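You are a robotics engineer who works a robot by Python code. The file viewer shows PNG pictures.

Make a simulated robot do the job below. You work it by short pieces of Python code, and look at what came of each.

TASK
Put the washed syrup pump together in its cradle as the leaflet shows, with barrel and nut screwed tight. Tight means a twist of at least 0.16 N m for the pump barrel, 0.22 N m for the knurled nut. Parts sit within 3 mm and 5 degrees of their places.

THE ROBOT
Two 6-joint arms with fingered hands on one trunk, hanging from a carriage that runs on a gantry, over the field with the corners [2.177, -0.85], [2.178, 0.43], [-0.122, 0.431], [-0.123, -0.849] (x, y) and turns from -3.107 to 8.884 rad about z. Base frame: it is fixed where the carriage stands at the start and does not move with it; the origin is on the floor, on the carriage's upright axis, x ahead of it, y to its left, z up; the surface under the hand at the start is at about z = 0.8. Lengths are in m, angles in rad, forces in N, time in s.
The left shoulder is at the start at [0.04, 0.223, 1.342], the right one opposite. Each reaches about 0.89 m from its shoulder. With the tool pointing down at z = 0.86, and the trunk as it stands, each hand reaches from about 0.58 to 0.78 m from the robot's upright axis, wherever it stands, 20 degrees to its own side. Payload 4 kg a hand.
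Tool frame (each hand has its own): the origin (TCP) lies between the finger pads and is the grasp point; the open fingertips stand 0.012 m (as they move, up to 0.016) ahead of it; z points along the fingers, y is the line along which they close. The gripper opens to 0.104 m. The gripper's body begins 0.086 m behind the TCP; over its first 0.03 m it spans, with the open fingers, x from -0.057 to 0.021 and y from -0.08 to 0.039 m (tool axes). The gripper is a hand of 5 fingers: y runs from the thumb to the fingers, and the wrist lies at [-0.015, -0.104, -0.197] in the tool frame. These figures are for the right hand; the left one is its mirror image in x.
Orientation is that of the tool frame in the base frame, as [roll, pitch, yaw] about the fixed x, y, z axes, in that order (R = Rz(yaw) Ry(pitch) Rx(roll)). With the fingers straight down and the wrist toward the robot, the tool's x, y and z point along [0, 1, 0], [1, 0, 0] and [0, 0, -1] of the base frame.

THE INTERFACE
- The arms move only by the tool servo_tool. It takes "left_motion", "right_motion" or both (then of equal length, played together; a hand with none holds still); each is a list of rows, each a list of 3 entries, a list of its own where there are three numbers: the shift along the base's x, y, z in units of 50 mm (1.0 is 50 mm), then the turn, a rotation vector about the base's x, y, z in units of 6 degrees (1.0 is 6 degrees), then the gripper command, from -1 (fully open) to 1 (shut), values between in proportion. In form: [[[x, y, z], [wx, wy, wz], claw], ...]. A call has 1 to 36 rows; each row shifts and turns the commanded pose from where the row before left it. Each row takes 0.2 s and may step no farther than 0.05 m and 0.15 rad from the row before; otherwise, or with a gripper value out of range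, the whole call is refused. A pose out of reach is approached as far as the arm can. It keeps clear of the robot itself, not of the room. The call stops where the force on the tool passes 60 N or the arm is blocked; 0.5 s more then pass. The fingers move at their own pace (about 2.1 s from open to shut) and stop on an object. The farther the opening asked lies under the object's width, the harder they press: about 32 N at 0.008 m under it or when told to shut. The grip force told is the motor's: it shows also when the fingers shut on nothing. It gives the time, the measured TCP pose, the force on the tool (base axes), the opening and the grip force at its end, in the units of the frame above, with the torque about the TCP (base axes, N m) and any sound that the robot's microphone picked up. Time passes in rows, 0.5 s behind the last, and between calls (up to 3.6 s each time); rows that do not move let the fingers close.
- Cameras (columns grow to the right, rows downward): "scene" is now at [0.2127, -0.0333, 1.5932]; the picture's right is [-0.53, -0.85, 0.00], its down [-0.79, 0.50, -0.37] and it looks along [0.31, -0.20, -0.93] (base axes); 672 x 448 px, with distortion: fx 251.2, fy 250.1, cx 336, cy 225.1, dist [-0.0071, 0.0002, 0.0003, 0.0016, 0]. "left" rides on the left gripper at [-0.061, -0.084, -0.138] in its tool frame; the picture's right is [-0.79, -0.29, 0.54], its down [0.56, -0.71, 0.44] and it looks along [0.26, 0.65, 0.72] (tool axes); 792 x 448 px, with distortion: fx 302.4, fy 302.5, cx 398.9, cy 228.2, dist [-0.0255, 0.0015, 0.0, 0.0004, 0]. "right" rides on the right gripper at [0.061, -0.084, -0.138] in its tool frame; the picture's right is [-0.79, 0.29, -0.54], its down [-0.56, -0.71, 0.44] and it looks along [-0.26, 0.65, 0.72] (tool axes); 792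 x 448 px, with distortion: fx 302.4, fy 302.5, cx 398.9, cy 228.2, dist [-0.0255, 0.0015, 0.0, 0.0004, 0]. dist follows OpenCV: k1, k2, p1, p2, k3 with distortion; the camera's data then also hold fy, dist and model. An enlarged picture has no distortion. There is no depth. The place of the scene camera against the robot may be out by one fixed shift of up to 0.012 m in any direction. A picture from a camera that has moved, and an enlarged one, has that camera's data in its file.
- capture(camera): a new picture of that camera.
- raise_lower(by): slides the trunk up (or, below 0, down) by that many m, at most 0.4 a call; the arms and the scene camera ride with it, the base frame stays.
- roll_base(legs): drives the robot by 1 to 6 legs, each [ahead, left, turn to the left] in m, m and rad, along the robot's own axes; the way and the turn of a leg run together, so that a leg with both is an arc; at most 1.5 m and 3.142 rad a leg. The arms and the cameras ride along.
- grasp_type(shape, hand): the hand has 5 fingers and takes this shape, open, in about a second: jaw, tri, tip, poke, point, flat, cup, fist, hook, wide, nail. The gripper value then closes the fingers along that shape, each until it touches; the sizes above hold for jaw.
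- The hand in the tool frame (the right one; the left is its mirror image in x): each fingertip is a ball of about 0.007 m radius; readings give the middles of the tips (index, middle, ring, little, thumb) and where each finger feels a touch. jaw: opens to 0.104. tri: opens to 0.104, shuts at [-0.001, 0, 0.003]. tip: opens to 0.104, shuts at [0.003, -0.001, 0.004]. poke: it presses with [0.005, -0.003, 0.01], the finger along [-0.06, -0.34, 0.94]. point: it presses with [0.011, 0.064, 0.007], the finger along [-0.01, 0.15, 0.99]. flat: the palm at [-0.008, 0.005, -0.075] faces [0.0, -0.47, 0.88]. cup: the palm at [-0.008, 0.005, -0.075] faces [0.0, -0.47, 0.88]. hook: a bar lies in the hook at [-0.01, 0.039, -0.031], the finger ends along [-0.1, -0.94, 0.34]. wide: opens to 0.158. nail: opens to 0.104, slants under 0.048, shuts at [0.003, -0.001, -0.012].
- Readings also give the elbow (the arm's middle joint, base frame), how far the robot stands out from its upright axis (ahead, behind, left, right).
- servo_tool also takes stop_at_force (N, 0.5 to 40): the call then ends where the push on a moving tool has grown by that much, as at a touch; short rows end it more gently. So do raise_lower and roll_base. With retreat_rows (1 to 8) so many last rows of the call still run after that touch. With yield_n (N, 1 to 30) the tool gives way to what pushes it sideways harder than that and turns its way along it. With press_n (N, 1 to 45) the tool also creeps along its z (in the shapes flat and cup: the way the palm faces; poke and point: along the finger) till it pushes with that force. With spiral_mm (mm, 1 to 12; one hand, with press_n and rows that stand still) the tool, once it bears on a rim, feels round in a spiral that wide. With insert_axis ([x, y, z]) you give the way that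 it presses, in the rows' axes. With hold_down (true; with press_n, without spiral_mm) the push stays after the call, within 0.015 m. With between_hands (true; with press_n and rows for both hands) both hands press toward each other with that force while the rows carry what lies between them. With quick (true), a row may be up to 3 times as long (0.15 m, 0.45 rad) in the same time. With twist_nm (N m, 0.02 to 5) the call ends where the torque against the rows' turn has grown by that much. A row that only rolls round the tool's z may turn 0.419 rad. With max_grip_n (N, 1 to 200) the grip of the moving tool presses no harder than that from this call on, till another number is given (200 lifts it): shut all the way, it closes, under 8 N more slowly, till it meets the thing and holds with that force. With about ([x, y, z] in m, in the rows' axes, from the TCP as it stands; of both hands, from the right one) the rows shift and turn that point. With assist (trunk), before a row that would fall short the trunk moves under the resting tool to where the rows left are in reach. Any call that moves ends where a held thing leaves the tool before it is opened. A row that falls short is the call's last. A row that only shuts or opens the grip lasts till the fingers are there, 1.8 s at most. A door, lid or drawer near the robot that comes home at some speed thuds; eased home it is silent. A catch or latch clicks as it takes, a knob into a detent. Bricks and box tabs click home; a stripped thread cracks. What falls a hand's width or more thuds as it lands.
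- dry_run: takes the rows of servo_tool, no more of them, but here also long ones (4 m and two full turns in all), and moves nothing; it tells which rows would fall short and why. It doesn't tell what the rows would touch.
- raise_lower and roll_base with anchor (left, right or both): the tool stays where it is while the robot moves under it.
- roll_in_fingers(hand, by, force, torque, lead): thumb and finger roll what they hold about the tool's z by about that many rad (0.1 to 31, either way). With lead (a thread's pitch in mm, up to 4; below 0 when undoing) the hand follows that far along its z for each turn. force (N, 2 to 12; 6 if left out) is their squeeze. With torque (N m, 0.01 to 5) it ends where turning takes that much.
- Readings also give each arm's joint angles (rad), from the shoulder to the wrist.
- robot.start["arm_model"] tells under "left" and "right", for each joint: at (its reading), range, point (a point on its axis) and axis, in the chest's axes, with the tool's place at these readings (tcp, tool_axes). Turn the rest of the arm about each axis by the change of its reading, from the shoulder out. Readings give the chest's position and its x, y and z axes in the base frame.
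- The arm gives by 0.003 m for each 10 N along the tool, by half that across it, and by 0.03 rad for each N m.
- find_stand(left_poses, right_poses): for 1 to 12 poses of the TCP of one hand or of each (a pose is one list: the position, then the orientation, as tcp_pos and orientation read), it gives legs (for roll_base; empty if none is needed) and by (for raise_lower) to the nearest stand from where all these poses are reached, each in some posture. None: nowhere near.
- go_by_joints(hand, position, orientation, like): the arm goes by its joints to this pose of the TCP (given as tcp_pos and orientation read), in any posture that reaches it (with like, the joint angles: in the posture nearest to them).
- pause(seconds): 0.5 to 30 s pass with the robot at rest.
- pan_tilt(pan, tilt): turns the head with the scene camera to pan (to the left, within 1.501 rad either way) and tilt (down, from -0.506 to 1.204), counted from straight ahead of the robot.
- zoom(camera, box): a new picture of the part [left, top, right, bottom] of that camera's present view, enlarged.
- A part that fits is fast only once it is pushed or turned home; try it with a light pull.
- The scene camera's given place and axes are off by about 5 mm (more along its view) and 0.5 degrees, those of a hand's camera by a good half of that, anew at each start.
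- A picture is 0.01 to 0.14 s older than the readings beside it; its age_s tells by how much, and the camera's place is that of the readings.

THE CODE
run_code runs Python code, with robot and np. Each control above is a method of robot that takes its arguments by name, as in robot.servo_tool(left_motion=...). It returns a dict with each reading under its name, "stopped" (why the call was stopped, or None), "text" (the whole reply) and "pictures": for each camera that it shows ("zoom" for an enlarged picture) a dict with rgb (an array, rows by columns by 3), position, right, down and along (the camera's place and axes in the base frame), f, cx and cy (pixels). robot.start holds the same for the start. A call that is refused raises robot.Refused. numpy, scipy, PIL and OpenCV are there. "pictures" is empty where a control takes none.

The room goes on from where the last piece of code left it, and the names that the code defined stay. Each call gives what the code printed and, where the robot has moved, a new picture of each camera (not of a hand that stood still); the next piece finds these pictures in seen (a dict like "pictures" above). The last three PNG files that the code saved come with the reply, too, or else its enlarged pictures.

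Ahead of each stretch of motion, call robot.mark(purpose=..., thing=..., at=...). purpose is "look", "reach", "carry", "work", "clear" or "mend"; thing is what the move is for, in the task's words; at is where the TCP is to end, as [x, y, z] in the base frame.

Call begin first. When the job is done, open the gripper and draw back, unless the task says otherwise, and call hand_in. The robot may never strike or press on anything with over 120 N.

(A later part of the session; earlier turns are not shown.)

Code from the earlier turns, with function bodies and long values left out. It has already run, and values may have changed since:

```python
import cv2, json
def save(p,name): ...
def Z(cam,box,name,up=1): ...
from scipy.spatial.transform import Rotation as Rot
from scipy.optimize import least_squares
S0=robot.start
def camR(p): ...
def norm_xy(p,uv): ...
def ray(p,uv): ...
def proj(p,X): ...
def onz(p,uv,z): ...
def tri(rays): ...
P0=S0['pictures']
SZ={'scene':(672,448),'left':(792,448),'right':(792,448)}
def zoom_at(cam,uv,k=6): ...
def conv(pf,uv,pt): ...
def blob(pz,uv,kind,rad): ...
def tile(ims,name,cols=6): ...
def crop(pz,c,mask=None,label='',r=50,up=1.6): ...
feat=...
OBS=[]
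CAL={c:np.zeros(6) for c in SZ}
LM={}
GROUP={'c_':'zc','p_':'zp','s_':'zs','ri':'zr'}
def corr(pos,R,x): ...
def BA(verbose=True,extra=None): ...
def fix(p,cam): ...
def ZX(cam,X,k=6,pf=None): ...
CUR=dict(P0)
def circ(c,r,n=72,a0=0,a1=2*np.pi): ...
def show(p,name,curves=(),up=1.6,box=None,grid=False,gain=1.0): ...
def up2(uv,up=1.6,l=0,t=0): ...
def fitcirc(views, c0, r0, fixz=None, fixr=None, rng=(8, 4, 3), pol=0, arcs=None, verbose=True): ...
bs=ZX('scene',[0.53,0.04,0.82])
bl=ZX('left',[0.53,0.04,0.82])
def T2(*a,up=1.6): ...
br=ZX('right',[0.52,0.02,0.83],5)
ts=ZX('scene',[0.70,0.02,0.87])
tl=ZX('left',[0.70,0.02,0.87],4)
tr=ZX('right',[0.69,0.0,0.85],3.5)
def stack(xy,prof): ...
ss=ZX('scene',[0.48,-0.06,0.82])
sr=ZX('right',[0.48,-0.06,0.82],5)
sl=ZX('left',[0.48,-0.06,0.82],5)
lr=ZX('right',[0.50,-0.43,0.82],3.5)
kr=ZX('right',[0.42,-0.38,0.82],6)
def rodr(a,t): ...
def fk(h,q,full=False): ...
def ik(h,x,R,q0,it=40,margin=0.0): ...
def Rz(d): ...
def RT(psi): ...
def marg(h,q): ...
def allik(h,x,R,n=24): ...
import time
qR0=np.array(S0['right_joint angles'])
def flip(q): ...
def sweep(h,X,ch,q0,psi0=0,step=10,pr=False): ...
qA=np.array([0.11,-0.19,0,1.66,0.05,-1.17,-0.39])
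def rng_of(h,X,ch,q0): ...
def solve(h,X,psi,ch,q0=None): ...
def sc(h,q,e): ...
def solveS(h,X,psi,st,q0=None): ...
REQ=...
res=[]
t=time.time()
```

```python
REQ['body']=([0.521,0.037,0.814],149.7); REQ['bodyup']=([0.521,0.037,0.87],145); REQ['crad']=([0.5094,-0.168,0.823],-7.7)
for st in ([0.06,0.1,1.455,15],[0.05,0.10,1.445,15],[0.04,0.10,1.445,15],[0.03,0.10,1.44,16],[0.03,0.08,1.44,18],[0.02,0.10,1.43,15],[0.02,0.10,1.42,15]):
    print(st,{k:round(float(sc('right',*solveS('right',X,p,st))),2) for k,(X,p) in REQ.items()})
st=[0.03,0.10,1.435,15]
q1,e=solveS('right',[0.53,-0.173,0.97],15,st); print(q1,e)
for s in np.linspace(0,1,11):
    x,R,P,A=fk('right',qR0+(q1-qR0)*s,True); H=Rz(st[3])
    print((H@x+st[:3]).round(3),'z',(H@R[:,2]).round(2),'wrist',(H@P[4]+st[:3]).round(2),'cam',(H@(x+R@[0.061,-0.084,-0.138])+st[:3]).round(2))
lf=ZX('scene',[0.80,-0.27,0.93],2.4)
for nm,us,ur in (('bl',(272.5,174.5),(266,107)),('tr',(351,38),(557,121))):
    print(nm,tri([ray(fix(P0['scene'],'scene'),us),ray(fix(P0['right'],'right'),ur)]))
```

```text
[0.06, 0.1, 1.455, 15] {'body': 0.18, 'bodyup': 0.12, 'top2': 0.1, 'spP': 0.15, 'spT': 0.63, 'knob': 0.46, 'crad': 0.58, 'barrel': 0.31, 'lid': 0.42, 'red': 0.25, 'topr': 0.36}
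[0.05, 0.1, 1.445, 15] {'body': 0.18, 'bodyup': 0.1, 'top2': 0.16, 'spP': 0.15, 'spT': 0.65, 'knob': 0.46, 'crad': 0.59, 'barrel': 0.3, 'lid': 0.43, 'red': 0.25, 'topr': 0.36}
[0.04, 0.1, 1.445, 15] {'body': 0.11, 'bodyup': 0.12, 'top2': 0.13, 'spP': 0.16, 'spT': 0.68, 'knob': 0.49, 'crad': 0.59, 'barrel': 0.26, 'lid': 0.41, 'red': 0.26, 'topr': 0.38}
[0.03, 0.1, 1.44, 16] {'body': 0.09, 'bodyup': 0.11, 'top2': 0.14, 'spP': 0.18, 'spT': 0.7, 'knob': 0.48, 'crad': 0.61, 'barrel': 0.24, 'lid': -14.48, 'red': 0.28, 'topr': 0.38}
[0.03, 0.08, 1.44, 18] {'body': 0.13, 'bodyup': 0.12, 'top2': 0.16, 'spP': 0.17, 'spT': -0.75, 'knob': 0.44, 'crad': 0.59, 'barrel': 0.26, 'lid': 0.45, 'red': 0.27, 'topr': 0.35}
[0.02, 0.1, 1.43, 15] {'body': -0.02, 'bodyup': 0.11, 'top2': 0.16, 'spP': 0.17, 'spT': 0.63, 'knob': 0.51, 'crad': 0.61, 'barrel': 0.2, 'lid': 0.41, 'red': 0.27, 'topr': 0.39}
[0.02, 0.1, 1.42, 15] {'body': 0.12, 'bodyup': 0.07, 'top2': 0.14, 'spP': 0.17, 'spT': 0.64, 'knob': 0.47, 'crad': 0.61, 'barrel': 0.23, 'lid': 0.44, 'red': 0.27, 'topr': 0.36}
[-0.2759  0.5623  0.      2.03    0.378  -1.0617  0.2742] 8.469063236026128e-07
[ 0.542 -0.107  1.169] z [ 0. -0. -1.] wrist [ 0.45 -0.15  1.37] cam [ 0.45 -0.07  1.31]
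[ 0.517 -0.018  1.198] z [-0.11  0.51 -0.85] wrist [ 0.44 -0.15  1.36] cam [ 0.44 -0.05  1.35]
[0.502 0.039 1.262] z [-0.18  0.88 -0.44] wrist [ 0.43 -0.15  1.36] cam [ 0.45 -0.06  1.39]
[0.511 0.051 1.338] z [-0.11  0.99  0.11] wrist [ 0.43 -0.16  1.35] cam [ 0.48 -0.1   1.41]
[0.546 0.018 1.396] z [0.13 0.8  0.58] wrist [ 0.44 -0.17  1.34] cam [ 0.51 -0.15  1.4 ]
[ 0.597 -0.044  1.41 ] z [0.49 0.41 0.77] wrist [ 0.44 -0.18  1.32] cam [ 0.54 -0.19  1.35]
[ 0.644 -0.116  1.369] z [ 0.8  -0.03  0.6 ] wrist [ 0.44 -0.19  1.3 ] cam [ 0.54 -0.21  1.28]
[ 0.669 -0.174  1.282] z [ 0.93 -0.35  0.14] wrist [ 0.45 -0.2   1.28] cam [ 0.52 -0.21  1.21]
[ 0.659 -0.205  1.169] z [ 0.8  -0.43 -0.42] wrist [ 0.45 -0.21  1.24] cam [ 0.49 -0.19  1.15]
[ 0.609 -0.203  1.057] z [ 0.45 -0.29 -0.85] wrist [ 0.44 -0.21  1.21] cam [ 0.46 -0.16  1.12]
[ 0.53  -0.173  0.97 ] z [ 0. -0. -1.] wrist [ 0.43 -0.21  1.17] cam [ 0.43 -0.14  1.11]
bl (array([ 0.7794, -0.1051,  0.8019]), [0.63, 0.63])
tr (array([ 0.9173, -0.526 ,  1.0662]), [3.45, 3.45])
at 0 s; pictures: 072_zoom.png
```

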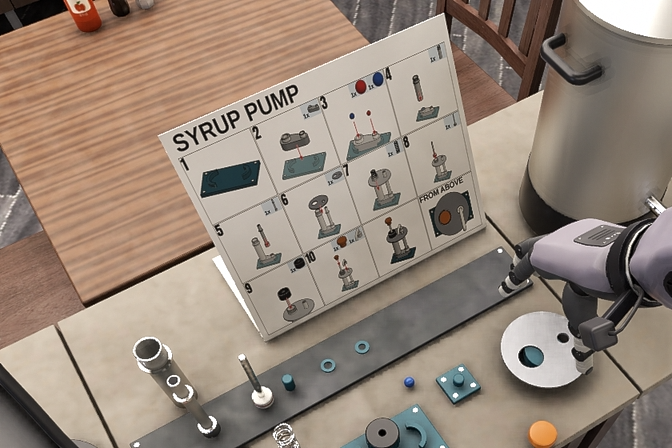

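```python
LOG=[]
def brief(r,h='right'):
    global LAST; LAST=r; LOG.append({k:v for k,v in r.items() if k not in('pictures',)})
    R=Rot.from_euler('xyz',r[h+'_orientation']).as_matrix(); psi=np.degrees(np.arctan2(R[1,1],R[0,1]))
    print('t',r['clock'],'stop',r['stopped'],'pos',r[h+'_tcp_pos'],'psi %.1f'%psi,'zaxis',R[:,2].round(3),'F',r[h+'_force'],'T',r[h+'_torque'],'w',r[h+'_width'],'gf',r[h+'_finger_force'])
    extra=[l for l in r['text'].split('\n') if not l.startswith(('left_','right_','clock','trunk travel','robot x','stands out','chest','head pan'))]
    if extra: print('   ',' | '.join(extra))
    for l in r['text'].split('\n'):
        if l.startswith(h+'_') and not l.startswith(tuple(h+'_'+s for s in('tcp_pos','orientation','force:','torque:','width','finger_force','shape','fingertips','joint','elbow'))): print('   ',l)
    return r
robot.mark(purpose="reach",thing="knurled nut",at=[0.5303,-0.1729,0.822])
brief(robot.raise_lower(by=0.102))
r=brief(robot.roll_base(legs=[[0.063,0.093,0.262]]))
print(r['text'])
```

```text
t 1.8 stop None pos [0.4419, -0.3342, 1.1778] psi -0.0 zaxis [ 0.002 -0.001 -1.   ] F [-0.2, 0.6, 0.8] T [-0.01, 0.03, 0.01] w 0.1038 gf 0.1
t 3.2 stop None pos [0.561, -0.1096, 1.1783] psi 14.9 zaxis [-0.    -0.002 -1.   ] F [0.7, 0.5, -0.2] T [0.0, -0.01, -0.01] w 0.1038 gf 0.2
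clock: 3.2
left_tcp_pos: [0.5978, 0.3948, 1.3114]
left_orientation: [-3.14, 0.002, 1.831]
left_force: [-0.4, 0.0, 1.1]
left_torque: [0.0, -0.02, 0.0]
left_width: 0.1036
left_finger_force: 0.0
left_shape: jaw
left_fingertips: [[-0.0111, 0.058, 0.0025], [0.0105, 0.0585, 0.0035], [0.031, 0.0592, -0.0001], [0.0547, 0.0557, -0.0186], [0.0003, -0.058, 0.0018]]
left_joint angles: [0.899, -0.377, 0.0, 1.663, -0.387, -1.911, -0.035]
left_elbow: [0.3215, 0.2711, 1.2667]
right_tcp_pos: [0.561, -0.1096, 1.1783]
right_orientation: [-3.141, 0.002, 1.83]
right_force: [0.7, 0.5, -0.2]
right_torque: [0.0, -0.01, -0.01]
right_width: 0.1038
right_finger_force: 0.2
right_shape: jaw
right_fingertips: [[0.011, 0.0578, 0.0035], [-0.0101, 0.0592, 0.0037], [-0.0309, 0.0591, -0.0002], [-0.0558, 0.0553, -0.0178], [0.0, -0.0596, 0.0025]]
right_joint angles: [0.159, 1.063, 0.0, 2.128, -2.241, 1.4, -2.655]
right_elbow: [0.2758, -0.3816, 1.2828]
trunk travel left (down, up): [-0.777, 0.023]
robot x, y, heading: [0.0493, 0.102, 0.26]
stands out: [0.682, 0.094, 0.295, 0.604]
chest position: [0.0492, 0.1001, 1.4425]
chest axes: [[0.9662, 0.2578, -0.0001], [-0.2578, 0.9662, -0.0001], [0.0, 0.0001, 1.0]]
head pan, tilt: [-0.564, 1.19]
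at 3 s; pictures: scene, right, left
```

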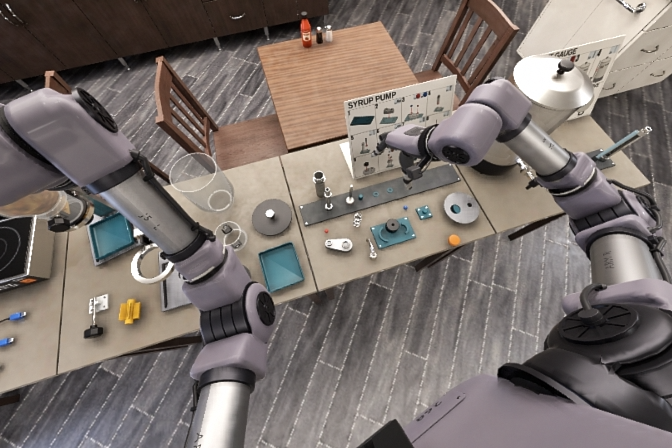

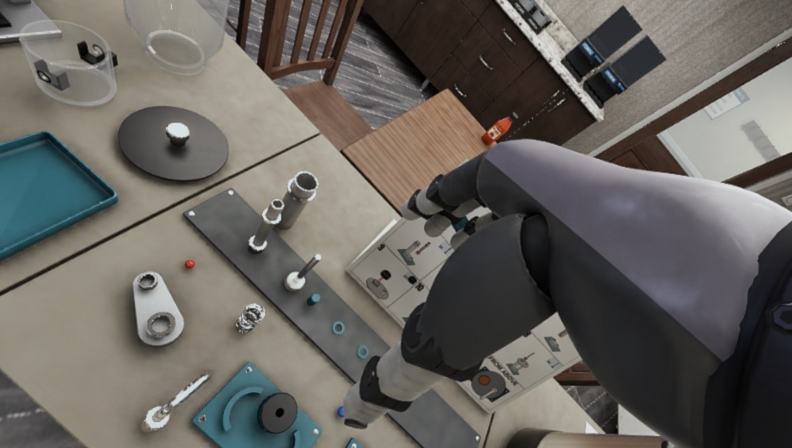

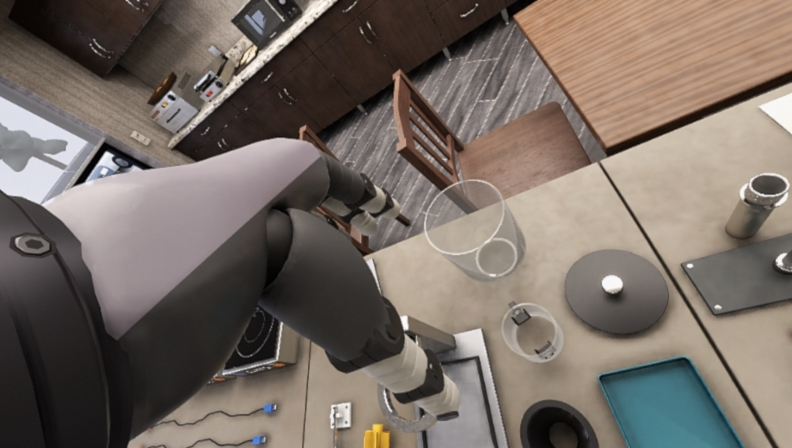

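```python
SHOT=0; GONE=set()
KIND={k:v[0] for k,v in feat.items()}; KIND['s_nr']='wscrew'
def refresh(cams=('scene','right')):
    for c in cams: CUR[c]=robot.capture(camera=c)['pictures'][c]
def collect(cams=('scene','right'),name='a.png',tol=0.004):
    global SHOT
    SHOT+=1; ims=[]; refresh(cams)
    for c in cams:
        pf=fix(CUR[c],c); W,H=SZ[c]
        for k,X in LM.items():
            if k in GONE or k.startswith('ring'): continue
            Y=(X-pf['position'])@camR(pf)
            if Y[2]<0.05: continue
            uv=proj(pf,X)
            if not(8<uv[0]<W-8 and 8<uv[1]<H-8) or np.linalg.norm(Y[:2]/Y[2])>1.6: continue
            pz=ZX(c,X); raw=pz['raw']; u=proj(pz,X); kind=KIND[k]
            rr={'red':0.00635,'blue':0.0079}.get(k,0.004)
            ce=proj(pz,circ(X,rr)); rpx=np.abs(ce-u).max(); pxm=pz['f']/Y[2]
            ex=cv2.contourArea(ce.astype(np.float32)) if 'screw' in kind else np.pi*(rr*pxm)**2*np.linalg.norm(Y)/Y[2]
            cc,m=blob(pz,u,kind,rpx*1.35+0.0015*pxm)
            if cc is None: continue
            ok=np.linalg.norm(cc-u)<tol*pxm and 0.8<m.sum()/ex<1.5
            if ok:
                cn=max(cv2.findContours(m.astype(np.uint8),cv2.RETR_EXTERNAL,cv2.CHAIN_APPROX_NONE)[0],key=len)
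                el=cv2.fitEllipse(cn); em=np.zeros(m.shape,np.uint8); cv2.ellipse(em,el,1,-1)
                iou=((em>0)&m).sum()/((em>0)|m).sum(); ok=iou>(0.93 if rpx>15 else 0.8)
            ims.append(crop(pz,cc,m,('' if ok else 'X ')+k+' '+c[0],r=int(max(30,rpx*1.6)),up=60/int(max(30,rpx*1.6))))
            if ok: OBS.append(dict(name=k,cam=c,shot=SHOT,pos=np.array(raw['position']),R=camR(raw),n=norm_xy(raw,cc),area=m.sum()/pz['f']**2))
    if name and ims: tile(ims,name,9)
def BA(verbose=True):
    names=sorted(LM); shots=sorted({(o['cam'],o['shot']) for o in OBS}); N=len(names)
    ci={'scene':0,'left':1,'right':2}
    O=[o for o in OBS if o['name'] in LM]
    ic=np.array([ci[o['cam']] for o in O]); il=np.array([names.index(o['name']) for o in O]); isx=np.array([shots.index((o['cam'],o['shot'])) for o in O])
    Pp=np.array([o['pos'] for o in O]); RR=np.array([o['R'] for o in O]); nn=np.array([o['n'] for o in O]); w=np.array([o.get('w',1) for o in O])
    x0=np.concatenate([CAL['scene'],CAL['left'],CAL['right'],np.ravel([LM[n] for n in names]),np.zeros(6*len(shots))])
    pri=np.array([.007,.007,.009,.009,.009,.009]+[.002,.002,.003,.005,.005,.005]*2)
    gs=[[i for i,n in enumerate(names) if n.startswith(g)] for g in GROUP]
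    def f(x,det=False):
        C=x[:18].reshape(3,6); L=x[18:18+3*N].reshape(-1,3); Sx=x[18+3*N:].reshape(-1,6)
        d=C[ic]+Sx[isx]; p=Pp+np.einsum('nij,nj->ni',RR,d[:,:3]); R=RR@Rot.from_rotvec(d[:,3:]).as_matrix()
        Y=np.einsum('ni,nij->nj',L[il]-p,R); e=Y[:,:2]/Y[:,2:]-nn
        if det: return C,L,Sx,e*Y[:,2:]*1000
        sig=np.sqrt(0.0003**2+(0.00012/Y[:,2:])**2)
        return np.concatenate([x[:18]/pri,(Sx/np.array([.0004]*3+[.001]*3)).ravel(),(e/sig*w[:,None]).ravel()]+[(L[g,2]-L[g,2].mean())/1e-4 for g in gs])
    s=least_squares(f,x0,loss='soft_l1',f_scale=2.0,x_scale=1e-3)
    C,L,Sx,e=f(s.x,True)
    for c in ci: CAL[c]=C[ci[c]]
    LM.update(dict(zip(names,L))); global SHOTC; SHOTC=dict(zip(shots,Sx))
    sd=np.sqrt(np.diag(np.linalg.inv(s.jac.T@s.jac)))
    if verbose:
        print('cost %.1f n %d rms %.2f mm'%(s.cost,len(O),np.sqrt((e**2).mean())))
        for c in('scene','right'): print(c,CAL[c],'sd',sd[6*ci[c]:6*ci[c]+6])
        for n in names:
            if n[:2]=='c_' or n in('red','blue'): print(n,LM[n],sd[18+3*names.index(n):][:3])
        print('last shots',{k:(v*1000).round(1) for k,v in SHOTC.items() if k[1]==SHOT})
    return s
collect(('scene','right','left')); s=BA()
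```

```text
cost 8.9 n 55 rms 0.11 mm
scene [-0.0035  0.0001 -0.0008 -0.0021 -0.0052  0.005 ] sd [0.0018 0.0026 0.0021 0.0032 0.0018 0.0024]
right [ 0.      0.0004  0.0018  0.0005 -0.0022 -0.0009] sd [0.0016 0.0016 0.0023 0.0023 0.0024 0.002 ]
blue [ 0.5898 -0.2551  0.807 ] [0.0026 0.002  0.0028]
c_fl [ 0.545 -0.105  0.808] [0.0024 0.0017 0.0027]
c_fr [ 0.5452 -0.2375  0.808 ] [0.0024 0.0019 0.0027]
c_nl [ 0.4728 -0.1051  0.808 ] [0.0022 0.0016 0.0027]
c_nr [ 0.4731 -0.2376  0.808 ] [0.0023 0.0018 0.0027]
red [0.5902 0.0667 0.8057] [0.0025 0.0017 0.0028]
last shots {('left', 1): array([ 0.1, -0.1, -0.1,  0.1,  0.8, -0.2]), ('right', 1): array([-0.1, -0.1, -0. , -0.3,  0.1,  0.7]), ('scene', 1): array([-0. , -0. , -0. ,  0.3, -0.2, -0.2])}
at 3 s; pictures: a.png
```

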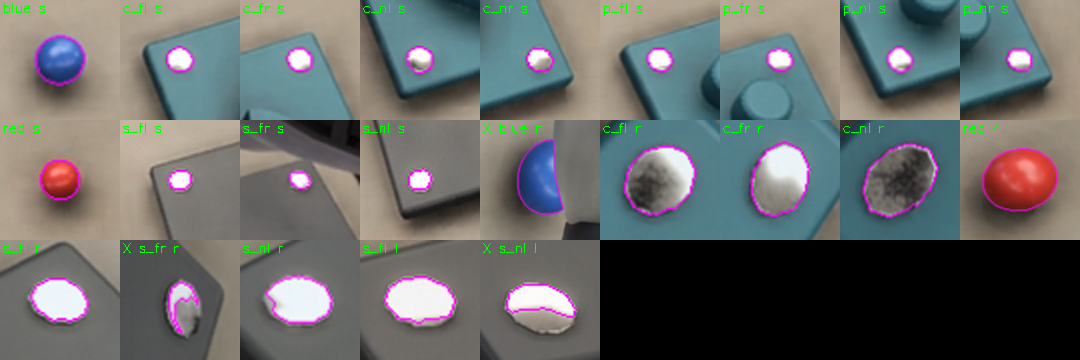

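```python
def eul(R): return Rot.from_matrix(R).as_euler('xyz').tolist()
def stand(r=None):
    r=r or LAST; ax=np.array(r['chest axes']); return [*r['chest position'],np.degrees(np.arctan2(ax[0,1],ax[0,0]))]
cs=ZX('scene',[0.53,-0.173,0.83]); cr=ZX('right',[0.53,-0.173,0.83])
nh=fitcirc([cs,cr],[0.5303,-0.1729,0.8325],0.0055,rng=(8,4,2))
ls=ZX('scene',[0.49,-0.43,0.82],5); show(ls,'a.png')
fa=ZX('right',[0.81,-0.47,0.85],6); show(fa,'b.png')
q1,e=solveS('right',[nh[0],nh[1],0.93],15,stand()); print(q1,e)
r=brief(robot.grasp_type(shape='tri',hand='right')); print(r['right_fingertips'])
try:
    r=brief(robot.go_by_joints(hand='right',position=[float(nh[0]),float(nh[1]),0.93],orientation=eul(RT(15)),like=q1.tolist())); print(r['right_joint angles'],r['chest position'])
except robot.Refused as ex: print('refused',ex)
```

```text
circle [ 0.5305 -0.1735  0.8301  0.0056] medres px 0.24 n 180
[-0.3188  0.476   0.      1.9412  0.3278 -0.9485  0.2045] 2.9484223332665636e-07
t 4.2 stop None pos [0.5607, -0.1081, 1.1794] psi 15.0 zaxis [-0.001 -0.    -1.   ] F [-0.1, 0.6, -0.4] T [-0.03, 0.01, 0.01] w 0.1039 gf 0.1
[[0.011, 0.0578, 0.0035], [-0.0101, 0.0592, 0.0037], [-0.0259, -0.0069, -0.0512], [-0.0419, -0.01, -0.0559], [0.0, -0.0596, 0.0025]]
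t 8.6 stop None pos [0.5317, -0.1745, 0.93] psi 14.9 zaxis [-0.002  0.002 -1.   ] F [-0.3, 0.5, -0.8] T [-0.01, 0.02, 0.01] w 0.1038 gf 0.1
[-0.314, 0.471, 0.0, 1.936, 0.328, -0.949, 0.202] [0.0494, 0.1004, 1.4425]
at 9 s; pictures: scene, right, a.png, b.png
```

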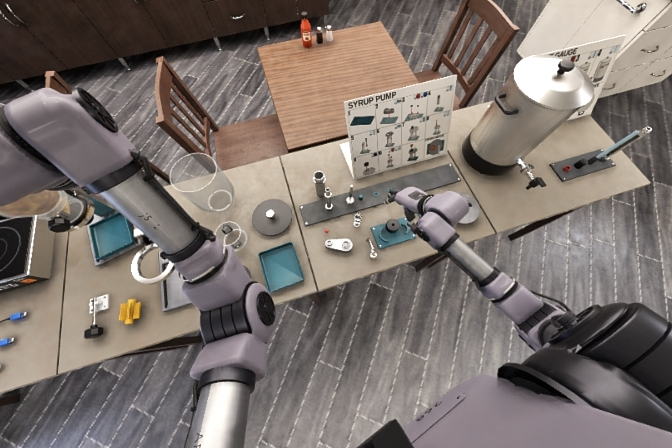

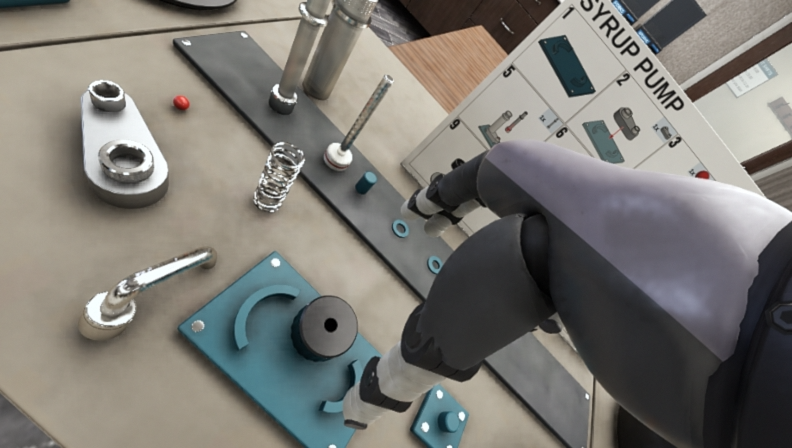

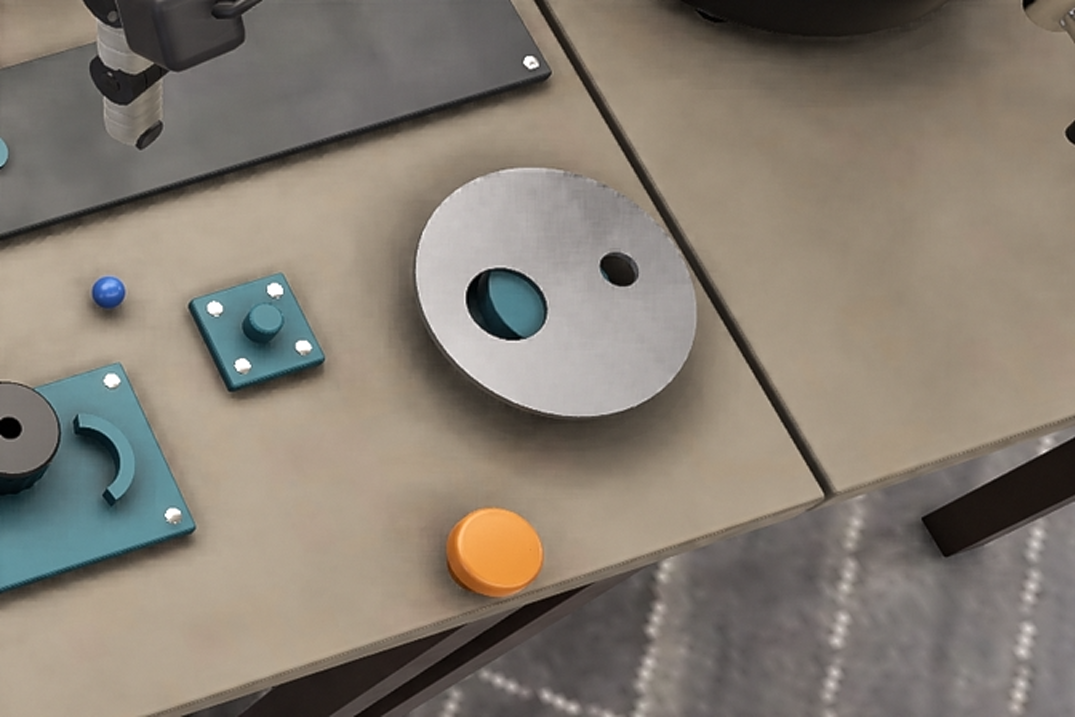

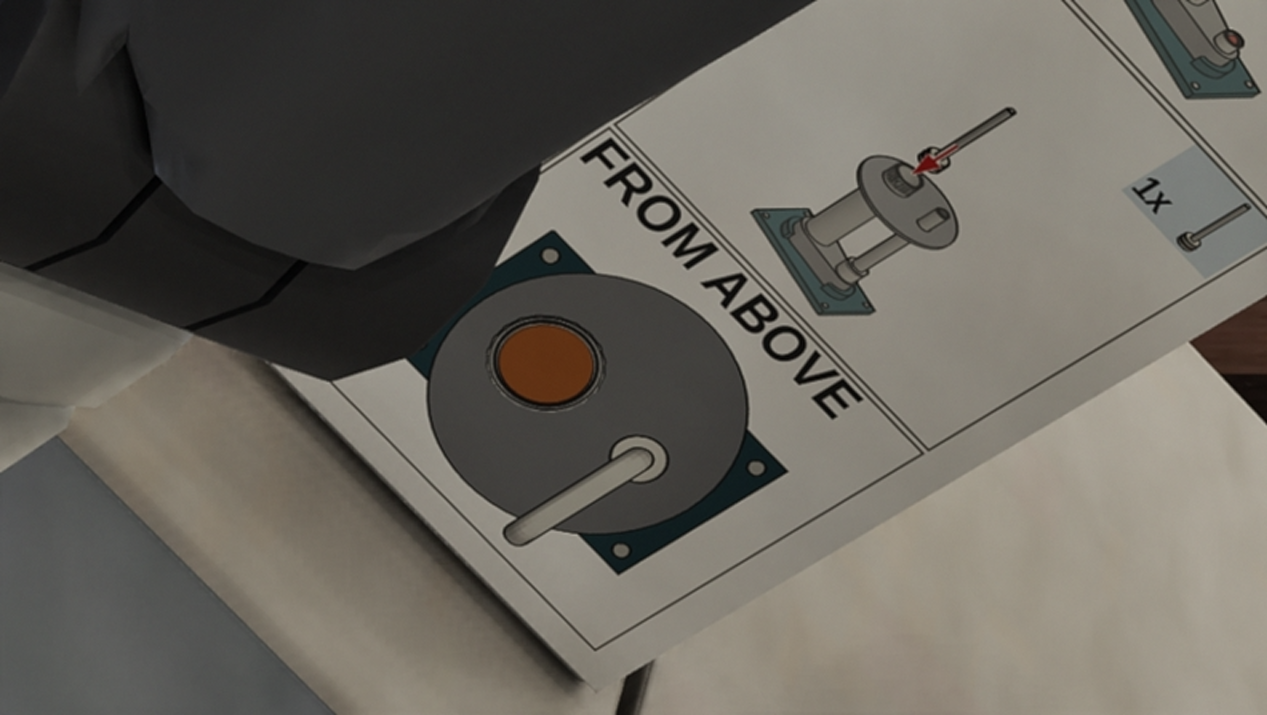

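```python
HE=[]
def pose(r=None,h='right'):
    r=r or LAST; return np.array(r[h+'_tcp_pos']),Rot.from_euler('xyz',r[h+'_orientation']).as_matrix()
def he():
    x,R=pose(); p=CUR['right']; HE.append((R.T@(p['position']-x),R.T@camR(p)))
    print('cam in tool',HE[-1][0],Rot.from_matrix(HE[-1][1]).as_rotvec())
collect(); s=BA(); he()
x,R=pose(S0); print(R.T@(P0['right']['position']-x),Rot.from_matrix(R.T@camR(P0['right'])).as_rotvec())
def refix(p):
    q=fix(p['raw'],p['cam']); q['raw']=p['raw']; q['cam']=p['cam']; return q
cs2=ZX('scene',[0.51,-0.173,0.82]); cr2=ZX('right',[0.515,-0.16,0.82],3)
nh=fitcirc([refix(cs),refix(cr),cr2,cs2],[0.5303,-0.1729,0.832],0.0055,rng=(10,4,2))
br2=ZX('right',[0.52,0.035,0.82],3.2)
V=[refix(bs),refix(bl),br2]
B1=fitcirc(V,[0.512,0.016,0.832],0.015,rng=(8,4,2)); B2=fitcirc(V,[0.535,0.0712,0.832],0.0103,rng=(8,4,2))
show(br2,'b.png',[circ(B1[:3],B1[3]),circ(B2[:3],B2[3])]); show(cr2,'c.png',[circ(nh[:3],nh[3])])
```

```text
cost 21.3 n 70 rms 0.13 mm
scene [-0.0026  0.0004  0.0001 -0.0024 -0.0059  0.0053] sd [0.0016 0.0025 0.002  0.0026 0.0016 0.0023]
right [-0.0017  0.0004 -0.0004  0.0015 -0.002  -0.0006] sd [0.0016 0.0015 0.0021 0.0019 0.0021 0.0018]
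blue [ 0.5871 -0.253   0.8117] [0.0021 0.0018 0.0024]
c_fl [ 0.5428 -0.104   0.8123] [0.0019 0.0016 0.0023]
c_fr [ 0.543  -0.2355  0.8123] [0.002  0.0017 0.0023]
c_nl [ 0.471  -0.1041  0.8123] [0.0018 0.0016 0.0023]
c_nr [ 0.4713 -0.2357  0.8123] [0.0019 0.0017 0.0023]
red [0.5877 0.0666 0.8101] [0.0019 0.0017 0.0023]
last shots {('right', 2): array([-1. ,  0.1,  0.2, -0.6, -1.2,  0.1]), ('scene', 2): array([ 0.1, -0.1,  0. ,  0.2,  0.2,  0.1])}
cam in tool [ 0.062  -0.0848 -0.1379] [-0.6148  0.8303  2.457 ]
[ 0.0609 -0.0833 -0.137 ] [-0.6104  0.8253  2.458 ]
circle [ 0.5277 -0.1704  0.8379  0.0056] medres px 0.29 n 286
circle [0.5122 0.0161 0.8321 0.0142] medres px 0.68 n 155
circle [0.5342 0.0714 0.8349 0.009 ] medres px 0.82 n 132
at 9 s; pictures: a.png, b.png, c.png
```

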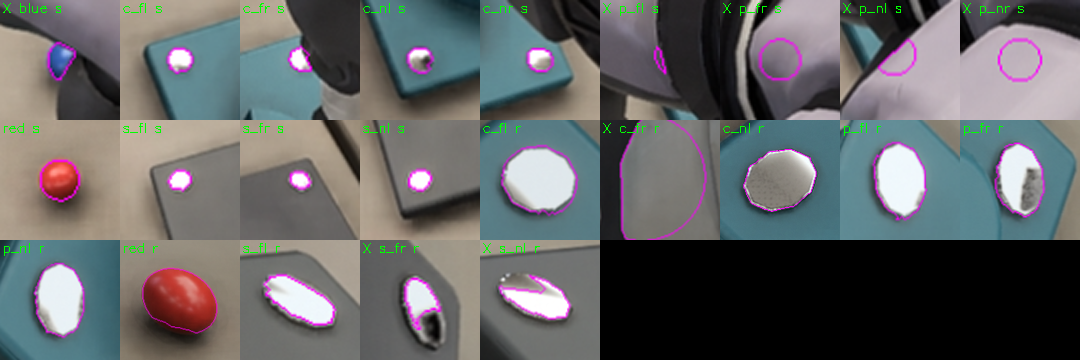

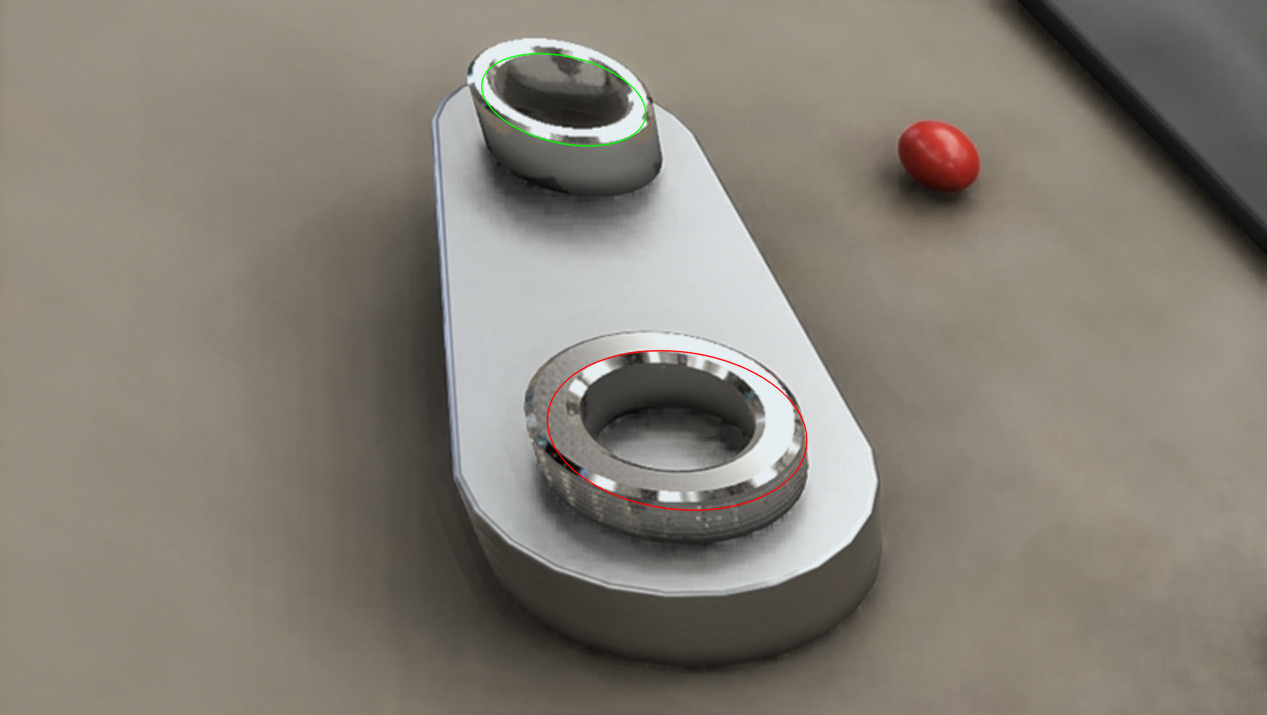

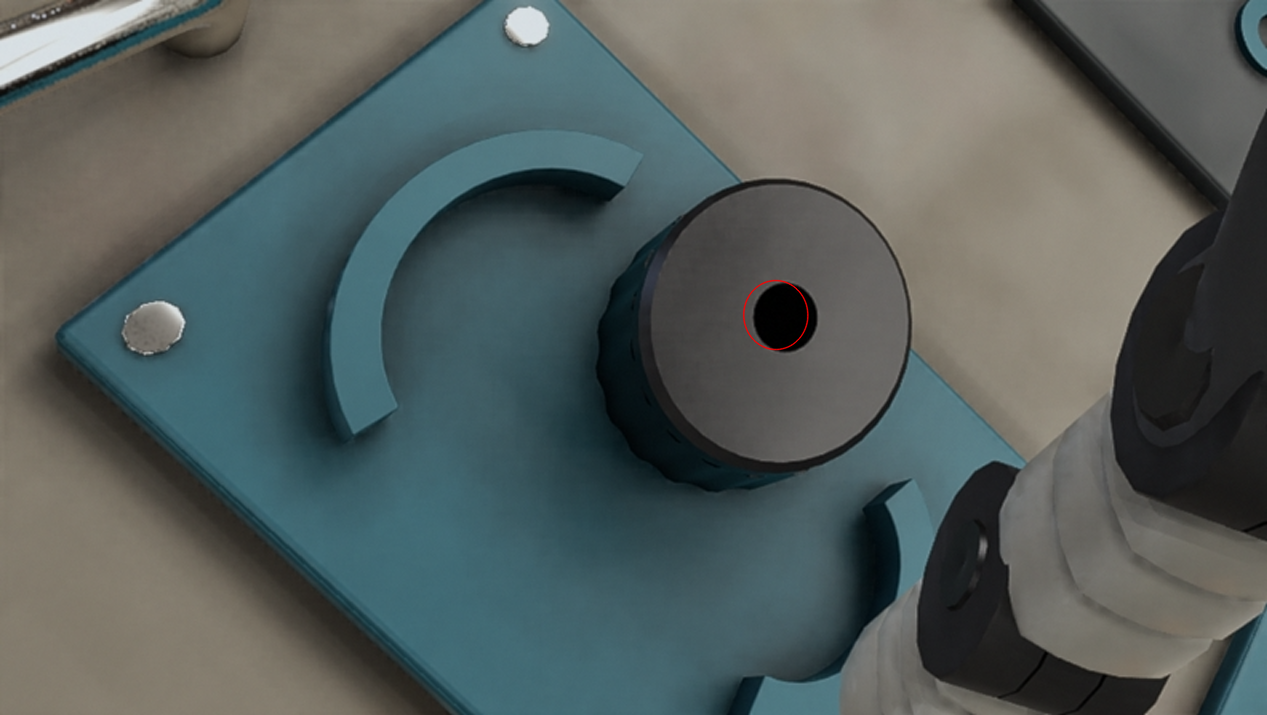

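```python
OBS[:]=[o for o in OBS if not(o['shot']==2 and o['cam']=='scene' and o['name']=='c_fr')]
DIST=[('c_fl','c_fr',0.132),('c_nl','c_nr',0.132),('c_fl','c_nl',0.072),('c_fr','c_nr',0.072),('c_fl','c_nr',np.hypot(.132,.072)),('c_fr','c_nl',np.hypot(.132,.072)),('s_fl','s_nl',0.072),('ring1','ring2',0.06)]
ZPRI=[None]
def BA(verbose=True,sp=0.0007,sr=0.002):
    names=sorted(LM); shots=sorted({(o['cam'],o['shot']) for o in OBS}); N=len(names)
    ci={'scene':0,'left':1,'right':2}
    O=[o for o in OBS if o['name'] in LM]
    ic=np.array([ci[o['cam']] for o in O]); il=np.array([names.index(o['name']) for o in O]); isx=np.array([shots.index((o['cam'],o['shot'])) for o in O])
    Pp=np.array([o['pos'] for o in O]); RR=np.array([o['R'] for o in O]); nn=np.array([o['n'] for o in O]); w=np.array([o.get('w',1) for o in O])
    x0=np.concatenate([CAL['scene'],CAL['left'],CAL['right'],np.ravel([LM[n] for n in names]),np.ravel([SHOTC.get(s,np.zeros(6)) for s in shots])])
    pri=np.array([.007,.007,.009,.009,.009,.009]+[.002,.002,.003,.005,.005,.005]*2)
    gs=[[i for i,n in enumerate(names) if n.startswith(g)] for g in GROUP]
    da=[names.index(d[0]) for d in DIST]; db=[names.index(d[1]) for d in DIST]; dv=np.array([d[2] for d in DIST]); ic0=names.index('c_fl')
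    def f(x,det=False):
        C=x[:18].reshape(3,6); L=x[18:18+3*N].reshape(-1,3); Sx=x[18+3*N:].reshape(-1,6)
        d=C[ic]+Sx[isx]; p=Pp+np.einsum('nij,nj->ni',RR,d[:,:3]); R=RR@Rot.from_rotvec(d[:,3:]).as_matrix()
        Y=np.einsum('ni,nij->nj',L[il]-p,R); e=Y[:,:2]/Y[:,2:]-nn
        if det: return C,L,Sx,e*Y[:,2:]*1000
        sig=np.sqrt(0.0002**2+(0.0001/Y[:,2:])**2)
        r=[x[:18]/pri,(Sx/np.array([sp]*3+[sr]*3)).ravel(),(e/sig*w[:,None]).ravel(),(np.linalg.norm(L[da]-L[db],axis=1)-dv)/1e-4]+[(L[g,2]-L[g,2].mean())/1e-4 for g in gs]
        if ZPRI[0]: r.append([(L[ic0,2]-ZPRI[0][0])/ZPRI[0][1]])
        return np.concatenate(r)
    s=least_squares(f,x0,loss='soft_l1',f_scale=2.0,x_scale=1e-3)
    C,L,Sx,e=f(s.x,True)
    for c in ci: CAL[c]=C[ci[c]]
    LM.update(dict(zip(names,L))); SHOTC.update(dict(zip(shots,Sx)))
    sd=np.sqrt(np.diag(np.linalg.inv(s.jac.T@s.jac)))
    if verbose:
        print('cost %.1f n %d rms %.2f mm'%(s.cost,len(O),np.sqrt((e**2).mean())))
        print('right',CAL['right'],'sd',sd[12:18])
        print('cradle',CC(),sd[18+3*ic0:][:3],'red',LM['red'],'blue',LM['blue'])
        print('shots',{k[1]:(v*1000).round(1).tolist() for k,v in SHOTC.items() if k[0]=='right' and k[1]>=SHOT-3})
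    return s
def CC(): return np.mean([LM[k] for k in('c_fl','c_fr','c_nl','c_nr')],0)
def fix(p,cam,shot=None):
    shot=SHOT if shot is None else shot
    q=dict(p); pos,R=corr(np.array(p['position'],float),camR(p),CAL[cam]+SHOTC.get((cam,shot),0)); q['position']=pos; q['right'],q['down'],q['along']=R.T; return q
def ZX(cam,X,k=6):
    uv=proj(fix(CUR[cam],cam),X); raw=zoom_at(cam,uv,k); q=fix(raw,cam); q.update(raw=raw,cam=cam,shot=SHOT); return q
def refix(p,shot=None):
    shot=p['shot'] if shot is None else shot
    q=fix(p['raw'],p['cam'],shot); q.update(raw=p['raw'],cam=p['cam'],shot=shot); return q
for p in(bs,bl,br,ts,tl,tr,ss,sr,sl,lr,kr): p['shot']=0
for p in(cs,cr,ls,fa): p['shot']=1
for p in(cs2,cr2,br2): p['shot']=2
s=BA(); print(CAL, SHOTC)
nh=fitcirc([refix(p) for p in(cs,cr,cr2,cs2)],[0.5303,-0.1729,0.833],0.0055,rng=(14,6,2))
V=[refix(bs),refix(bl),refix(br2)]
B1=fitcirc(V,[0.512,0.016,0.834],0.015,rng=(8,4,2)); B2=fitcirc(V,[0.535,0.0712,0.834],0.0103,rng=(8,4,2))
show(refix(br2),'b.png',[circ(B1[:3],B1[3]),circ(B2[:3],B2[3])]); show(refix(cr2),'c.png',[circ(nh[:3],nh[3])])
```

```text
cost 20.7 n 69 rms 0.11 mm
right [-0.0004  0.0002  0.0015  0.0016 -0.0028 -0.0003] sd [0.0015 0.0015 0.002  0.0023 0.0023 0.0022]
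cradle [ 0.5092 -0.1706  0.8105] [0.0019 0.0016 0.0019] red [0.5899 0.0666 0.8085] blue [ 0.5895 -0.254   0.8097]
shots {0: [0.3, -0.0, -0.0, 1.6, 0.3, -0.3], 1: [0.5, -0.2, -0.4, -0.3, 1.1, -0.0], 2: [-1.1, 0.2, 0.6, -1.0, -2.0, 0.2]}
{'scene': array([-0.0033, -0.0014,  0.0001, -0.0028, -0.0057,  0.0053]), 'left': array([-0.0002,  0.0003, -0.0024,  0.0003,  0.0021,  0.0012]), 'right': array([-0.0004,  0.0002,  0.0015,  0.0016, -0.0028, -0.0003])} {('left', 0): array([-0.0002,  0.0001,  0.0001, -0.    , -0.0014,  0.0005]), ('left', 1): array([ 0.0002, -0.    , -0.0002,  0.0001,  0.0018, -0.0003]), ('right', 0): array([ 0.0003, -0.    , -0.    ,  0.0016,  0.0003, -0.0003]), ('right', 1): array([ 0.0005, -0.0002, -0.0004, -0.0003,  0.0011, -0.    ]), ('right', 2): array([-0.0011,  0.0002,  0.0006, -0.001 , -0.002 ,  0.0002]), ('scene', 0): array([-0.0001,  0.    , -0.0002, -0.0006, -0.0004,  0.0001]), ('scene', 1): array([-0.    ,  0.0001,  0.0002,  0.0003,  0.0001, -0.0001]), ('scene', 2): array([ 0.0001, -0.0002,  0.0001,  0.0002,  0.    ,  0.0002])}
circle [ 0.5302 -0.1721  0.8349  0.0056] medres px 0.25 n 360
circle [0.512  0.016  0.8349 0.015 ] medres px 0.48 n 212
circle [0.535  0.0713 0.8352 0.0102] medres px 0.33 n 226
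at 9 s; pictures: b.png, c.png
```

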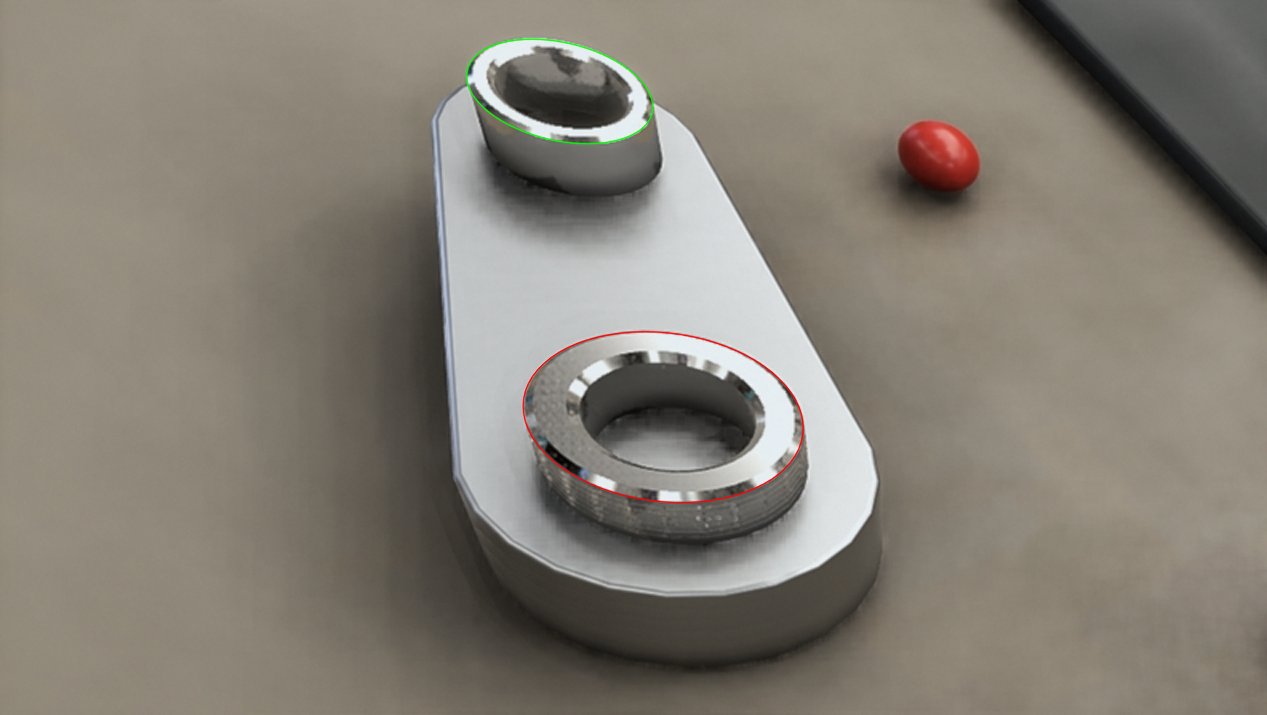

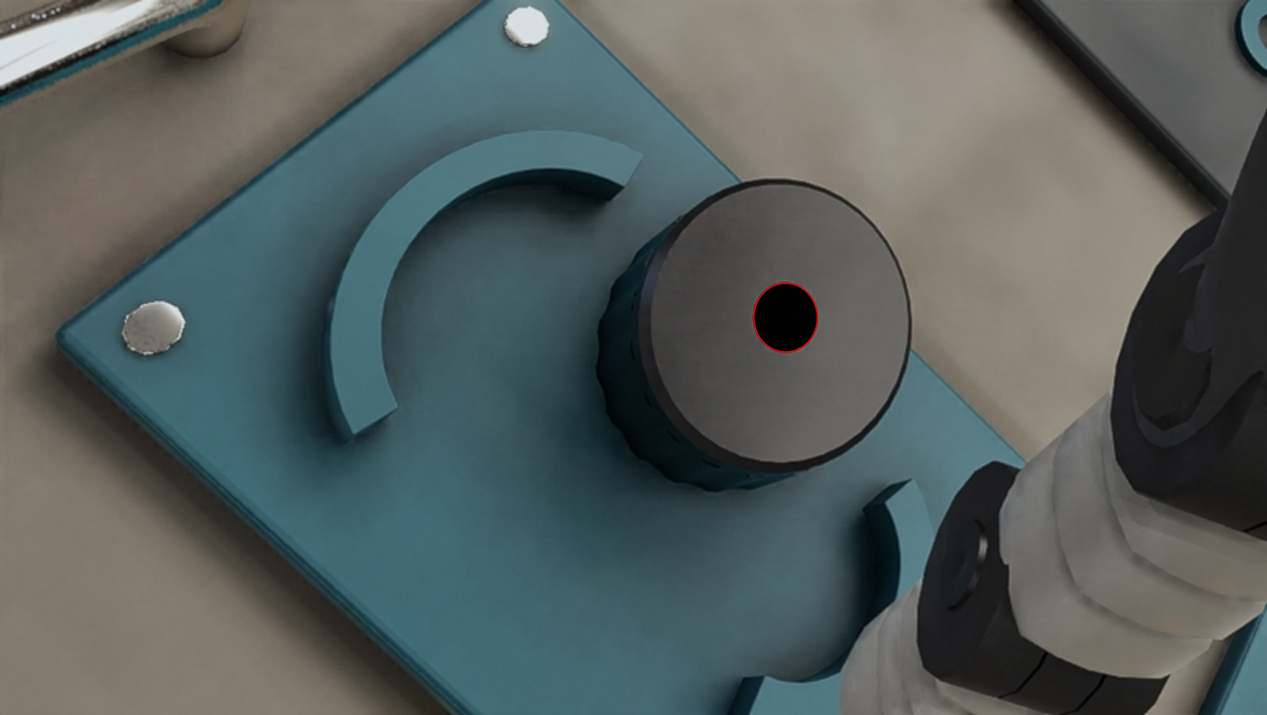

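```python
CMD=dict(x=np.array([0.5305,-0.1735,0.93]),psi=15.0,g=-1.0,tilt=np.zeros(3))
WMAX=[0.104]
def G(w): return float(np.clip(1-2*w/WMAX[0],-1,1))
def plan(wps,v=0.036,wv=7.5,blend=0.03,g=None,gat=(0,1),acc=3):
    # wps: list of (x,y,z,psi); returns poses per row
    P=[np.array([*CMD['x'],CMD['psi']])]+[np.array(w,float) for w in wps]
    sc_=np.array([1,1,1,v/wv]); Q=[p*sc_ for p in P]
    def nrm(d): return np.maximum(np.linalg.norm(d[...,:3],axis=-1),np.abs(d[...,3]))
    pts=[Q[0]]
    for i in range(1,len(Q)-1):
        a,b=Q[i-1]-Q[i],Q[i+1]-Q[i]; bl=blend[i-1] if np.ndim(blend) else blend
        la=min(bl,nrm(a)*(0.5 if i>1 else 0.9)); lb=min(bl,nrm(b)*(0.5 if i<len(Q)-2 else 0.9))
        A=Q[i]+a/nrm(a)*la; B=Q[i]+b/nrm(b)*lb
        for t in np.linspace(0,1,12): pts.append((1-t)**2*A+2*t*(1-t)*Q[i]+t*t*B)
    pts.append(Q[-1]); pts=np.array(pts)
    s=np.concatenate([[0],np.cumsum(nrm(np.diff(pts,axis=0))+1e-12)]); L=s[-1]
    n=1
    while True:
        k=np.arange(n); sp=np.minimum(1,np.minimum((k+1)/(acc+0.5),(n-k)/(acc+1.0)))
        if sp.sum()*v>=L: break
        n+=1
    si=np.cumsum(sp)/sp.sum()*L
    out=np.stack([np.interp(si,s,pts[:,j]) for j in range(4)],1)/sc_
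    gs=np.full(n,CMD['g'])
    if g is not None: gs=np.where(si/L>=gat[0],g,CMD['g'])
    return P[0],out,gs
def torows(p0,out,gs):
    d=np.diff(np.vstack([p0,out]),axis=0)
    return [[(r[:3]/0.05).round(5).tolist(),[0,0,round(float(r[3]/6),5)],float(g)] for r,g in zip(d,gs)]
def psi_of(R,near):
    p=np.degrees(np.arctan2(R[1,1]-R[0,0],R[0,1]+R[1,0])); return p+360*np.round((near-p)/360)
def sync(r=None):
    x,R=pose(r); CMD['x']=x; CMD['psi']=psi_of(R,CMD['psi'])
def go(wps,dry=False,hold=0,v=0.036,wv=7.5,blend=0.03,g=None,gat=(0,1),acc=3,**kw):
    p0,out,gs=plan(wps,v,wv,blend,g,gat,acc); rows=torows(p0,out,gs)+[[[0,0,0],[0,0,0],float(gs[-1])]]*hold
    if dry:
        print(len(rows),'rows',robot.dry_run(right_motion=rows[:36])['text']); return out
    assert len(rows)<=36,len(rows)
    r=brief(robot.servo_tool(right_motion=rows,**kw))
    CMD['g']=float(gs[-1])
    if r['stopped']: sync(r)
    else:
        CMD['x']=out[-1,:3]; CMD['psi']=out[-1,3]; print('    off cmd mm',((pose(r)[0]-CMD['x'])*1000).round(1))
    return r
def grip(g,n=1,**kw):
    r=brief(robot.servo_tool(right_motion=[[[0,0,0],[0,0,0],float(g)]]*n,**kw)); CMD['g']=float(g); print('    tips',r['right_fingertips']); return r
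go([(nh[0],nh[1],0.827,15)],dry=True,g=G(0.072))
go([(nh[0],nh[1],0.827,15)],g=G(0.072),v=0.028)
r=grip(1,max_grip_n=12); print(r['text'])
```

```text
6 rows every row is in reach
right fingertips at the last pose, as now bent (base frame): [[0.583, -0.146, 0.824], [0.59, -0.167, 0.823], [0.53, -0.199, 0.882], [0.531, -0.215, 0.889], [0.472, -0.188, 0.825]]
t 10.5 stop None pos [0.5296, -0.1735, 0.826] psi 14.9 zaxis [-0.     0.003 -1.   ] F [-0.1, 0.5, 0.2] T [0.0, 0.01, -0.01] w 0.0707 gf 0.0
    right joints allow a turn about the tool's z of: [3.142, -2.793]
    off cmd mm [-0.6 -1.4 -1. ]
t 13.6 stop None pos [0.5297, -0.1735, 0.8259] psi 14.9 zaxis [-0.     0.002 -1.   ] F [-0.9, 0.3, 1.3] T [0.0, 0.0, 0.01] w 0.0002 gf 4.6
    right joints allow a turn about the tool's z of: [3.142, -2.793]
    right_mean force: [-0.25, -0.09, -0.03]
    tips [[0.0063, 0.0041, 0.0044], [-0.0106, 0.0033, 0.0039], [-0.026, -0.007, -0.0544], [-0.0415, -0.0101, -0.0621], [-0.0002, -0.0083, 0.0025]]
clock: 13.6
left_tcp_pos: [0.5961, 0.3937, 1.3121]
left_orientation: [-3.14, 0.0, 1.832]
left_force: [0.0, -0.1, -0.7]
left_mean force: [-0.06, -0.05, -0.03]
left_torque: [0.02, -0.01, -0.01]
left_width: 0.1036
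left_finger_force: 0.1
left_shape: jaw
left_fingertips: [[-0.0111, 0.058, 0.0025], [0.0105, 0.0585, 0.0035], [0.031, 0.0592, -0.0001], [0.0547, 0.0557, -0.0186], [0.0003, -0.058, 0.0018]]
left_joint angles: [0.899, -0.377, 0.0, 1.663, -0.387, -1.911, -0.037]
left_elbow: [0.3215, 0.2711, 1.2667]
right_tcp_pos: [0.5297, -0.1735, 0.8259]
right_orientation: [-3.142, -0.002, 1.831]
right_force: [-0.9, 0.3, 1.3]
right_mean force: [-0.25, -0.09, -0.03]
right_torque: [0.0, 0.0, 0.01]
right_width: 0.0002
right_finger_force: 4.6
right_shape: tri
right_fingertips: [[0.0063, 0.0041, 0.0044], [-0.0106, 0.0033, 0.0039], [-0.026, -0.007, -0.0544], [-0.0415, -0.0101, -0.0621], [-0.0002, -0.0083, 0.0025]]
right_joint angles: [-0.229, 0.323, 0.0, 1.583, 0.321, -0.709, 0.007]
right_elbow: [0.1279, -0.2212, 1.1181]
right joints allow a turn about the tool's z of: [3.142, -2.793]
trunk travel left (down, up): [-0.777, 0.023]
robot x, y, heading: [0.0495, 0.1023, 0.261]
stands out: [0.682, 0.094, 0.295, 0.451]
chest position: [0.0494, 0.1004, 1.4425]
chest axes: [[0.9661, 0.2582, 0.0], [-0.2582, 0.9661, 0.0], [0.0, 0.0, 1.0]]
head pan, tilt: [-0.564, 1.19]
at 14 s; pictures: scene, right
```

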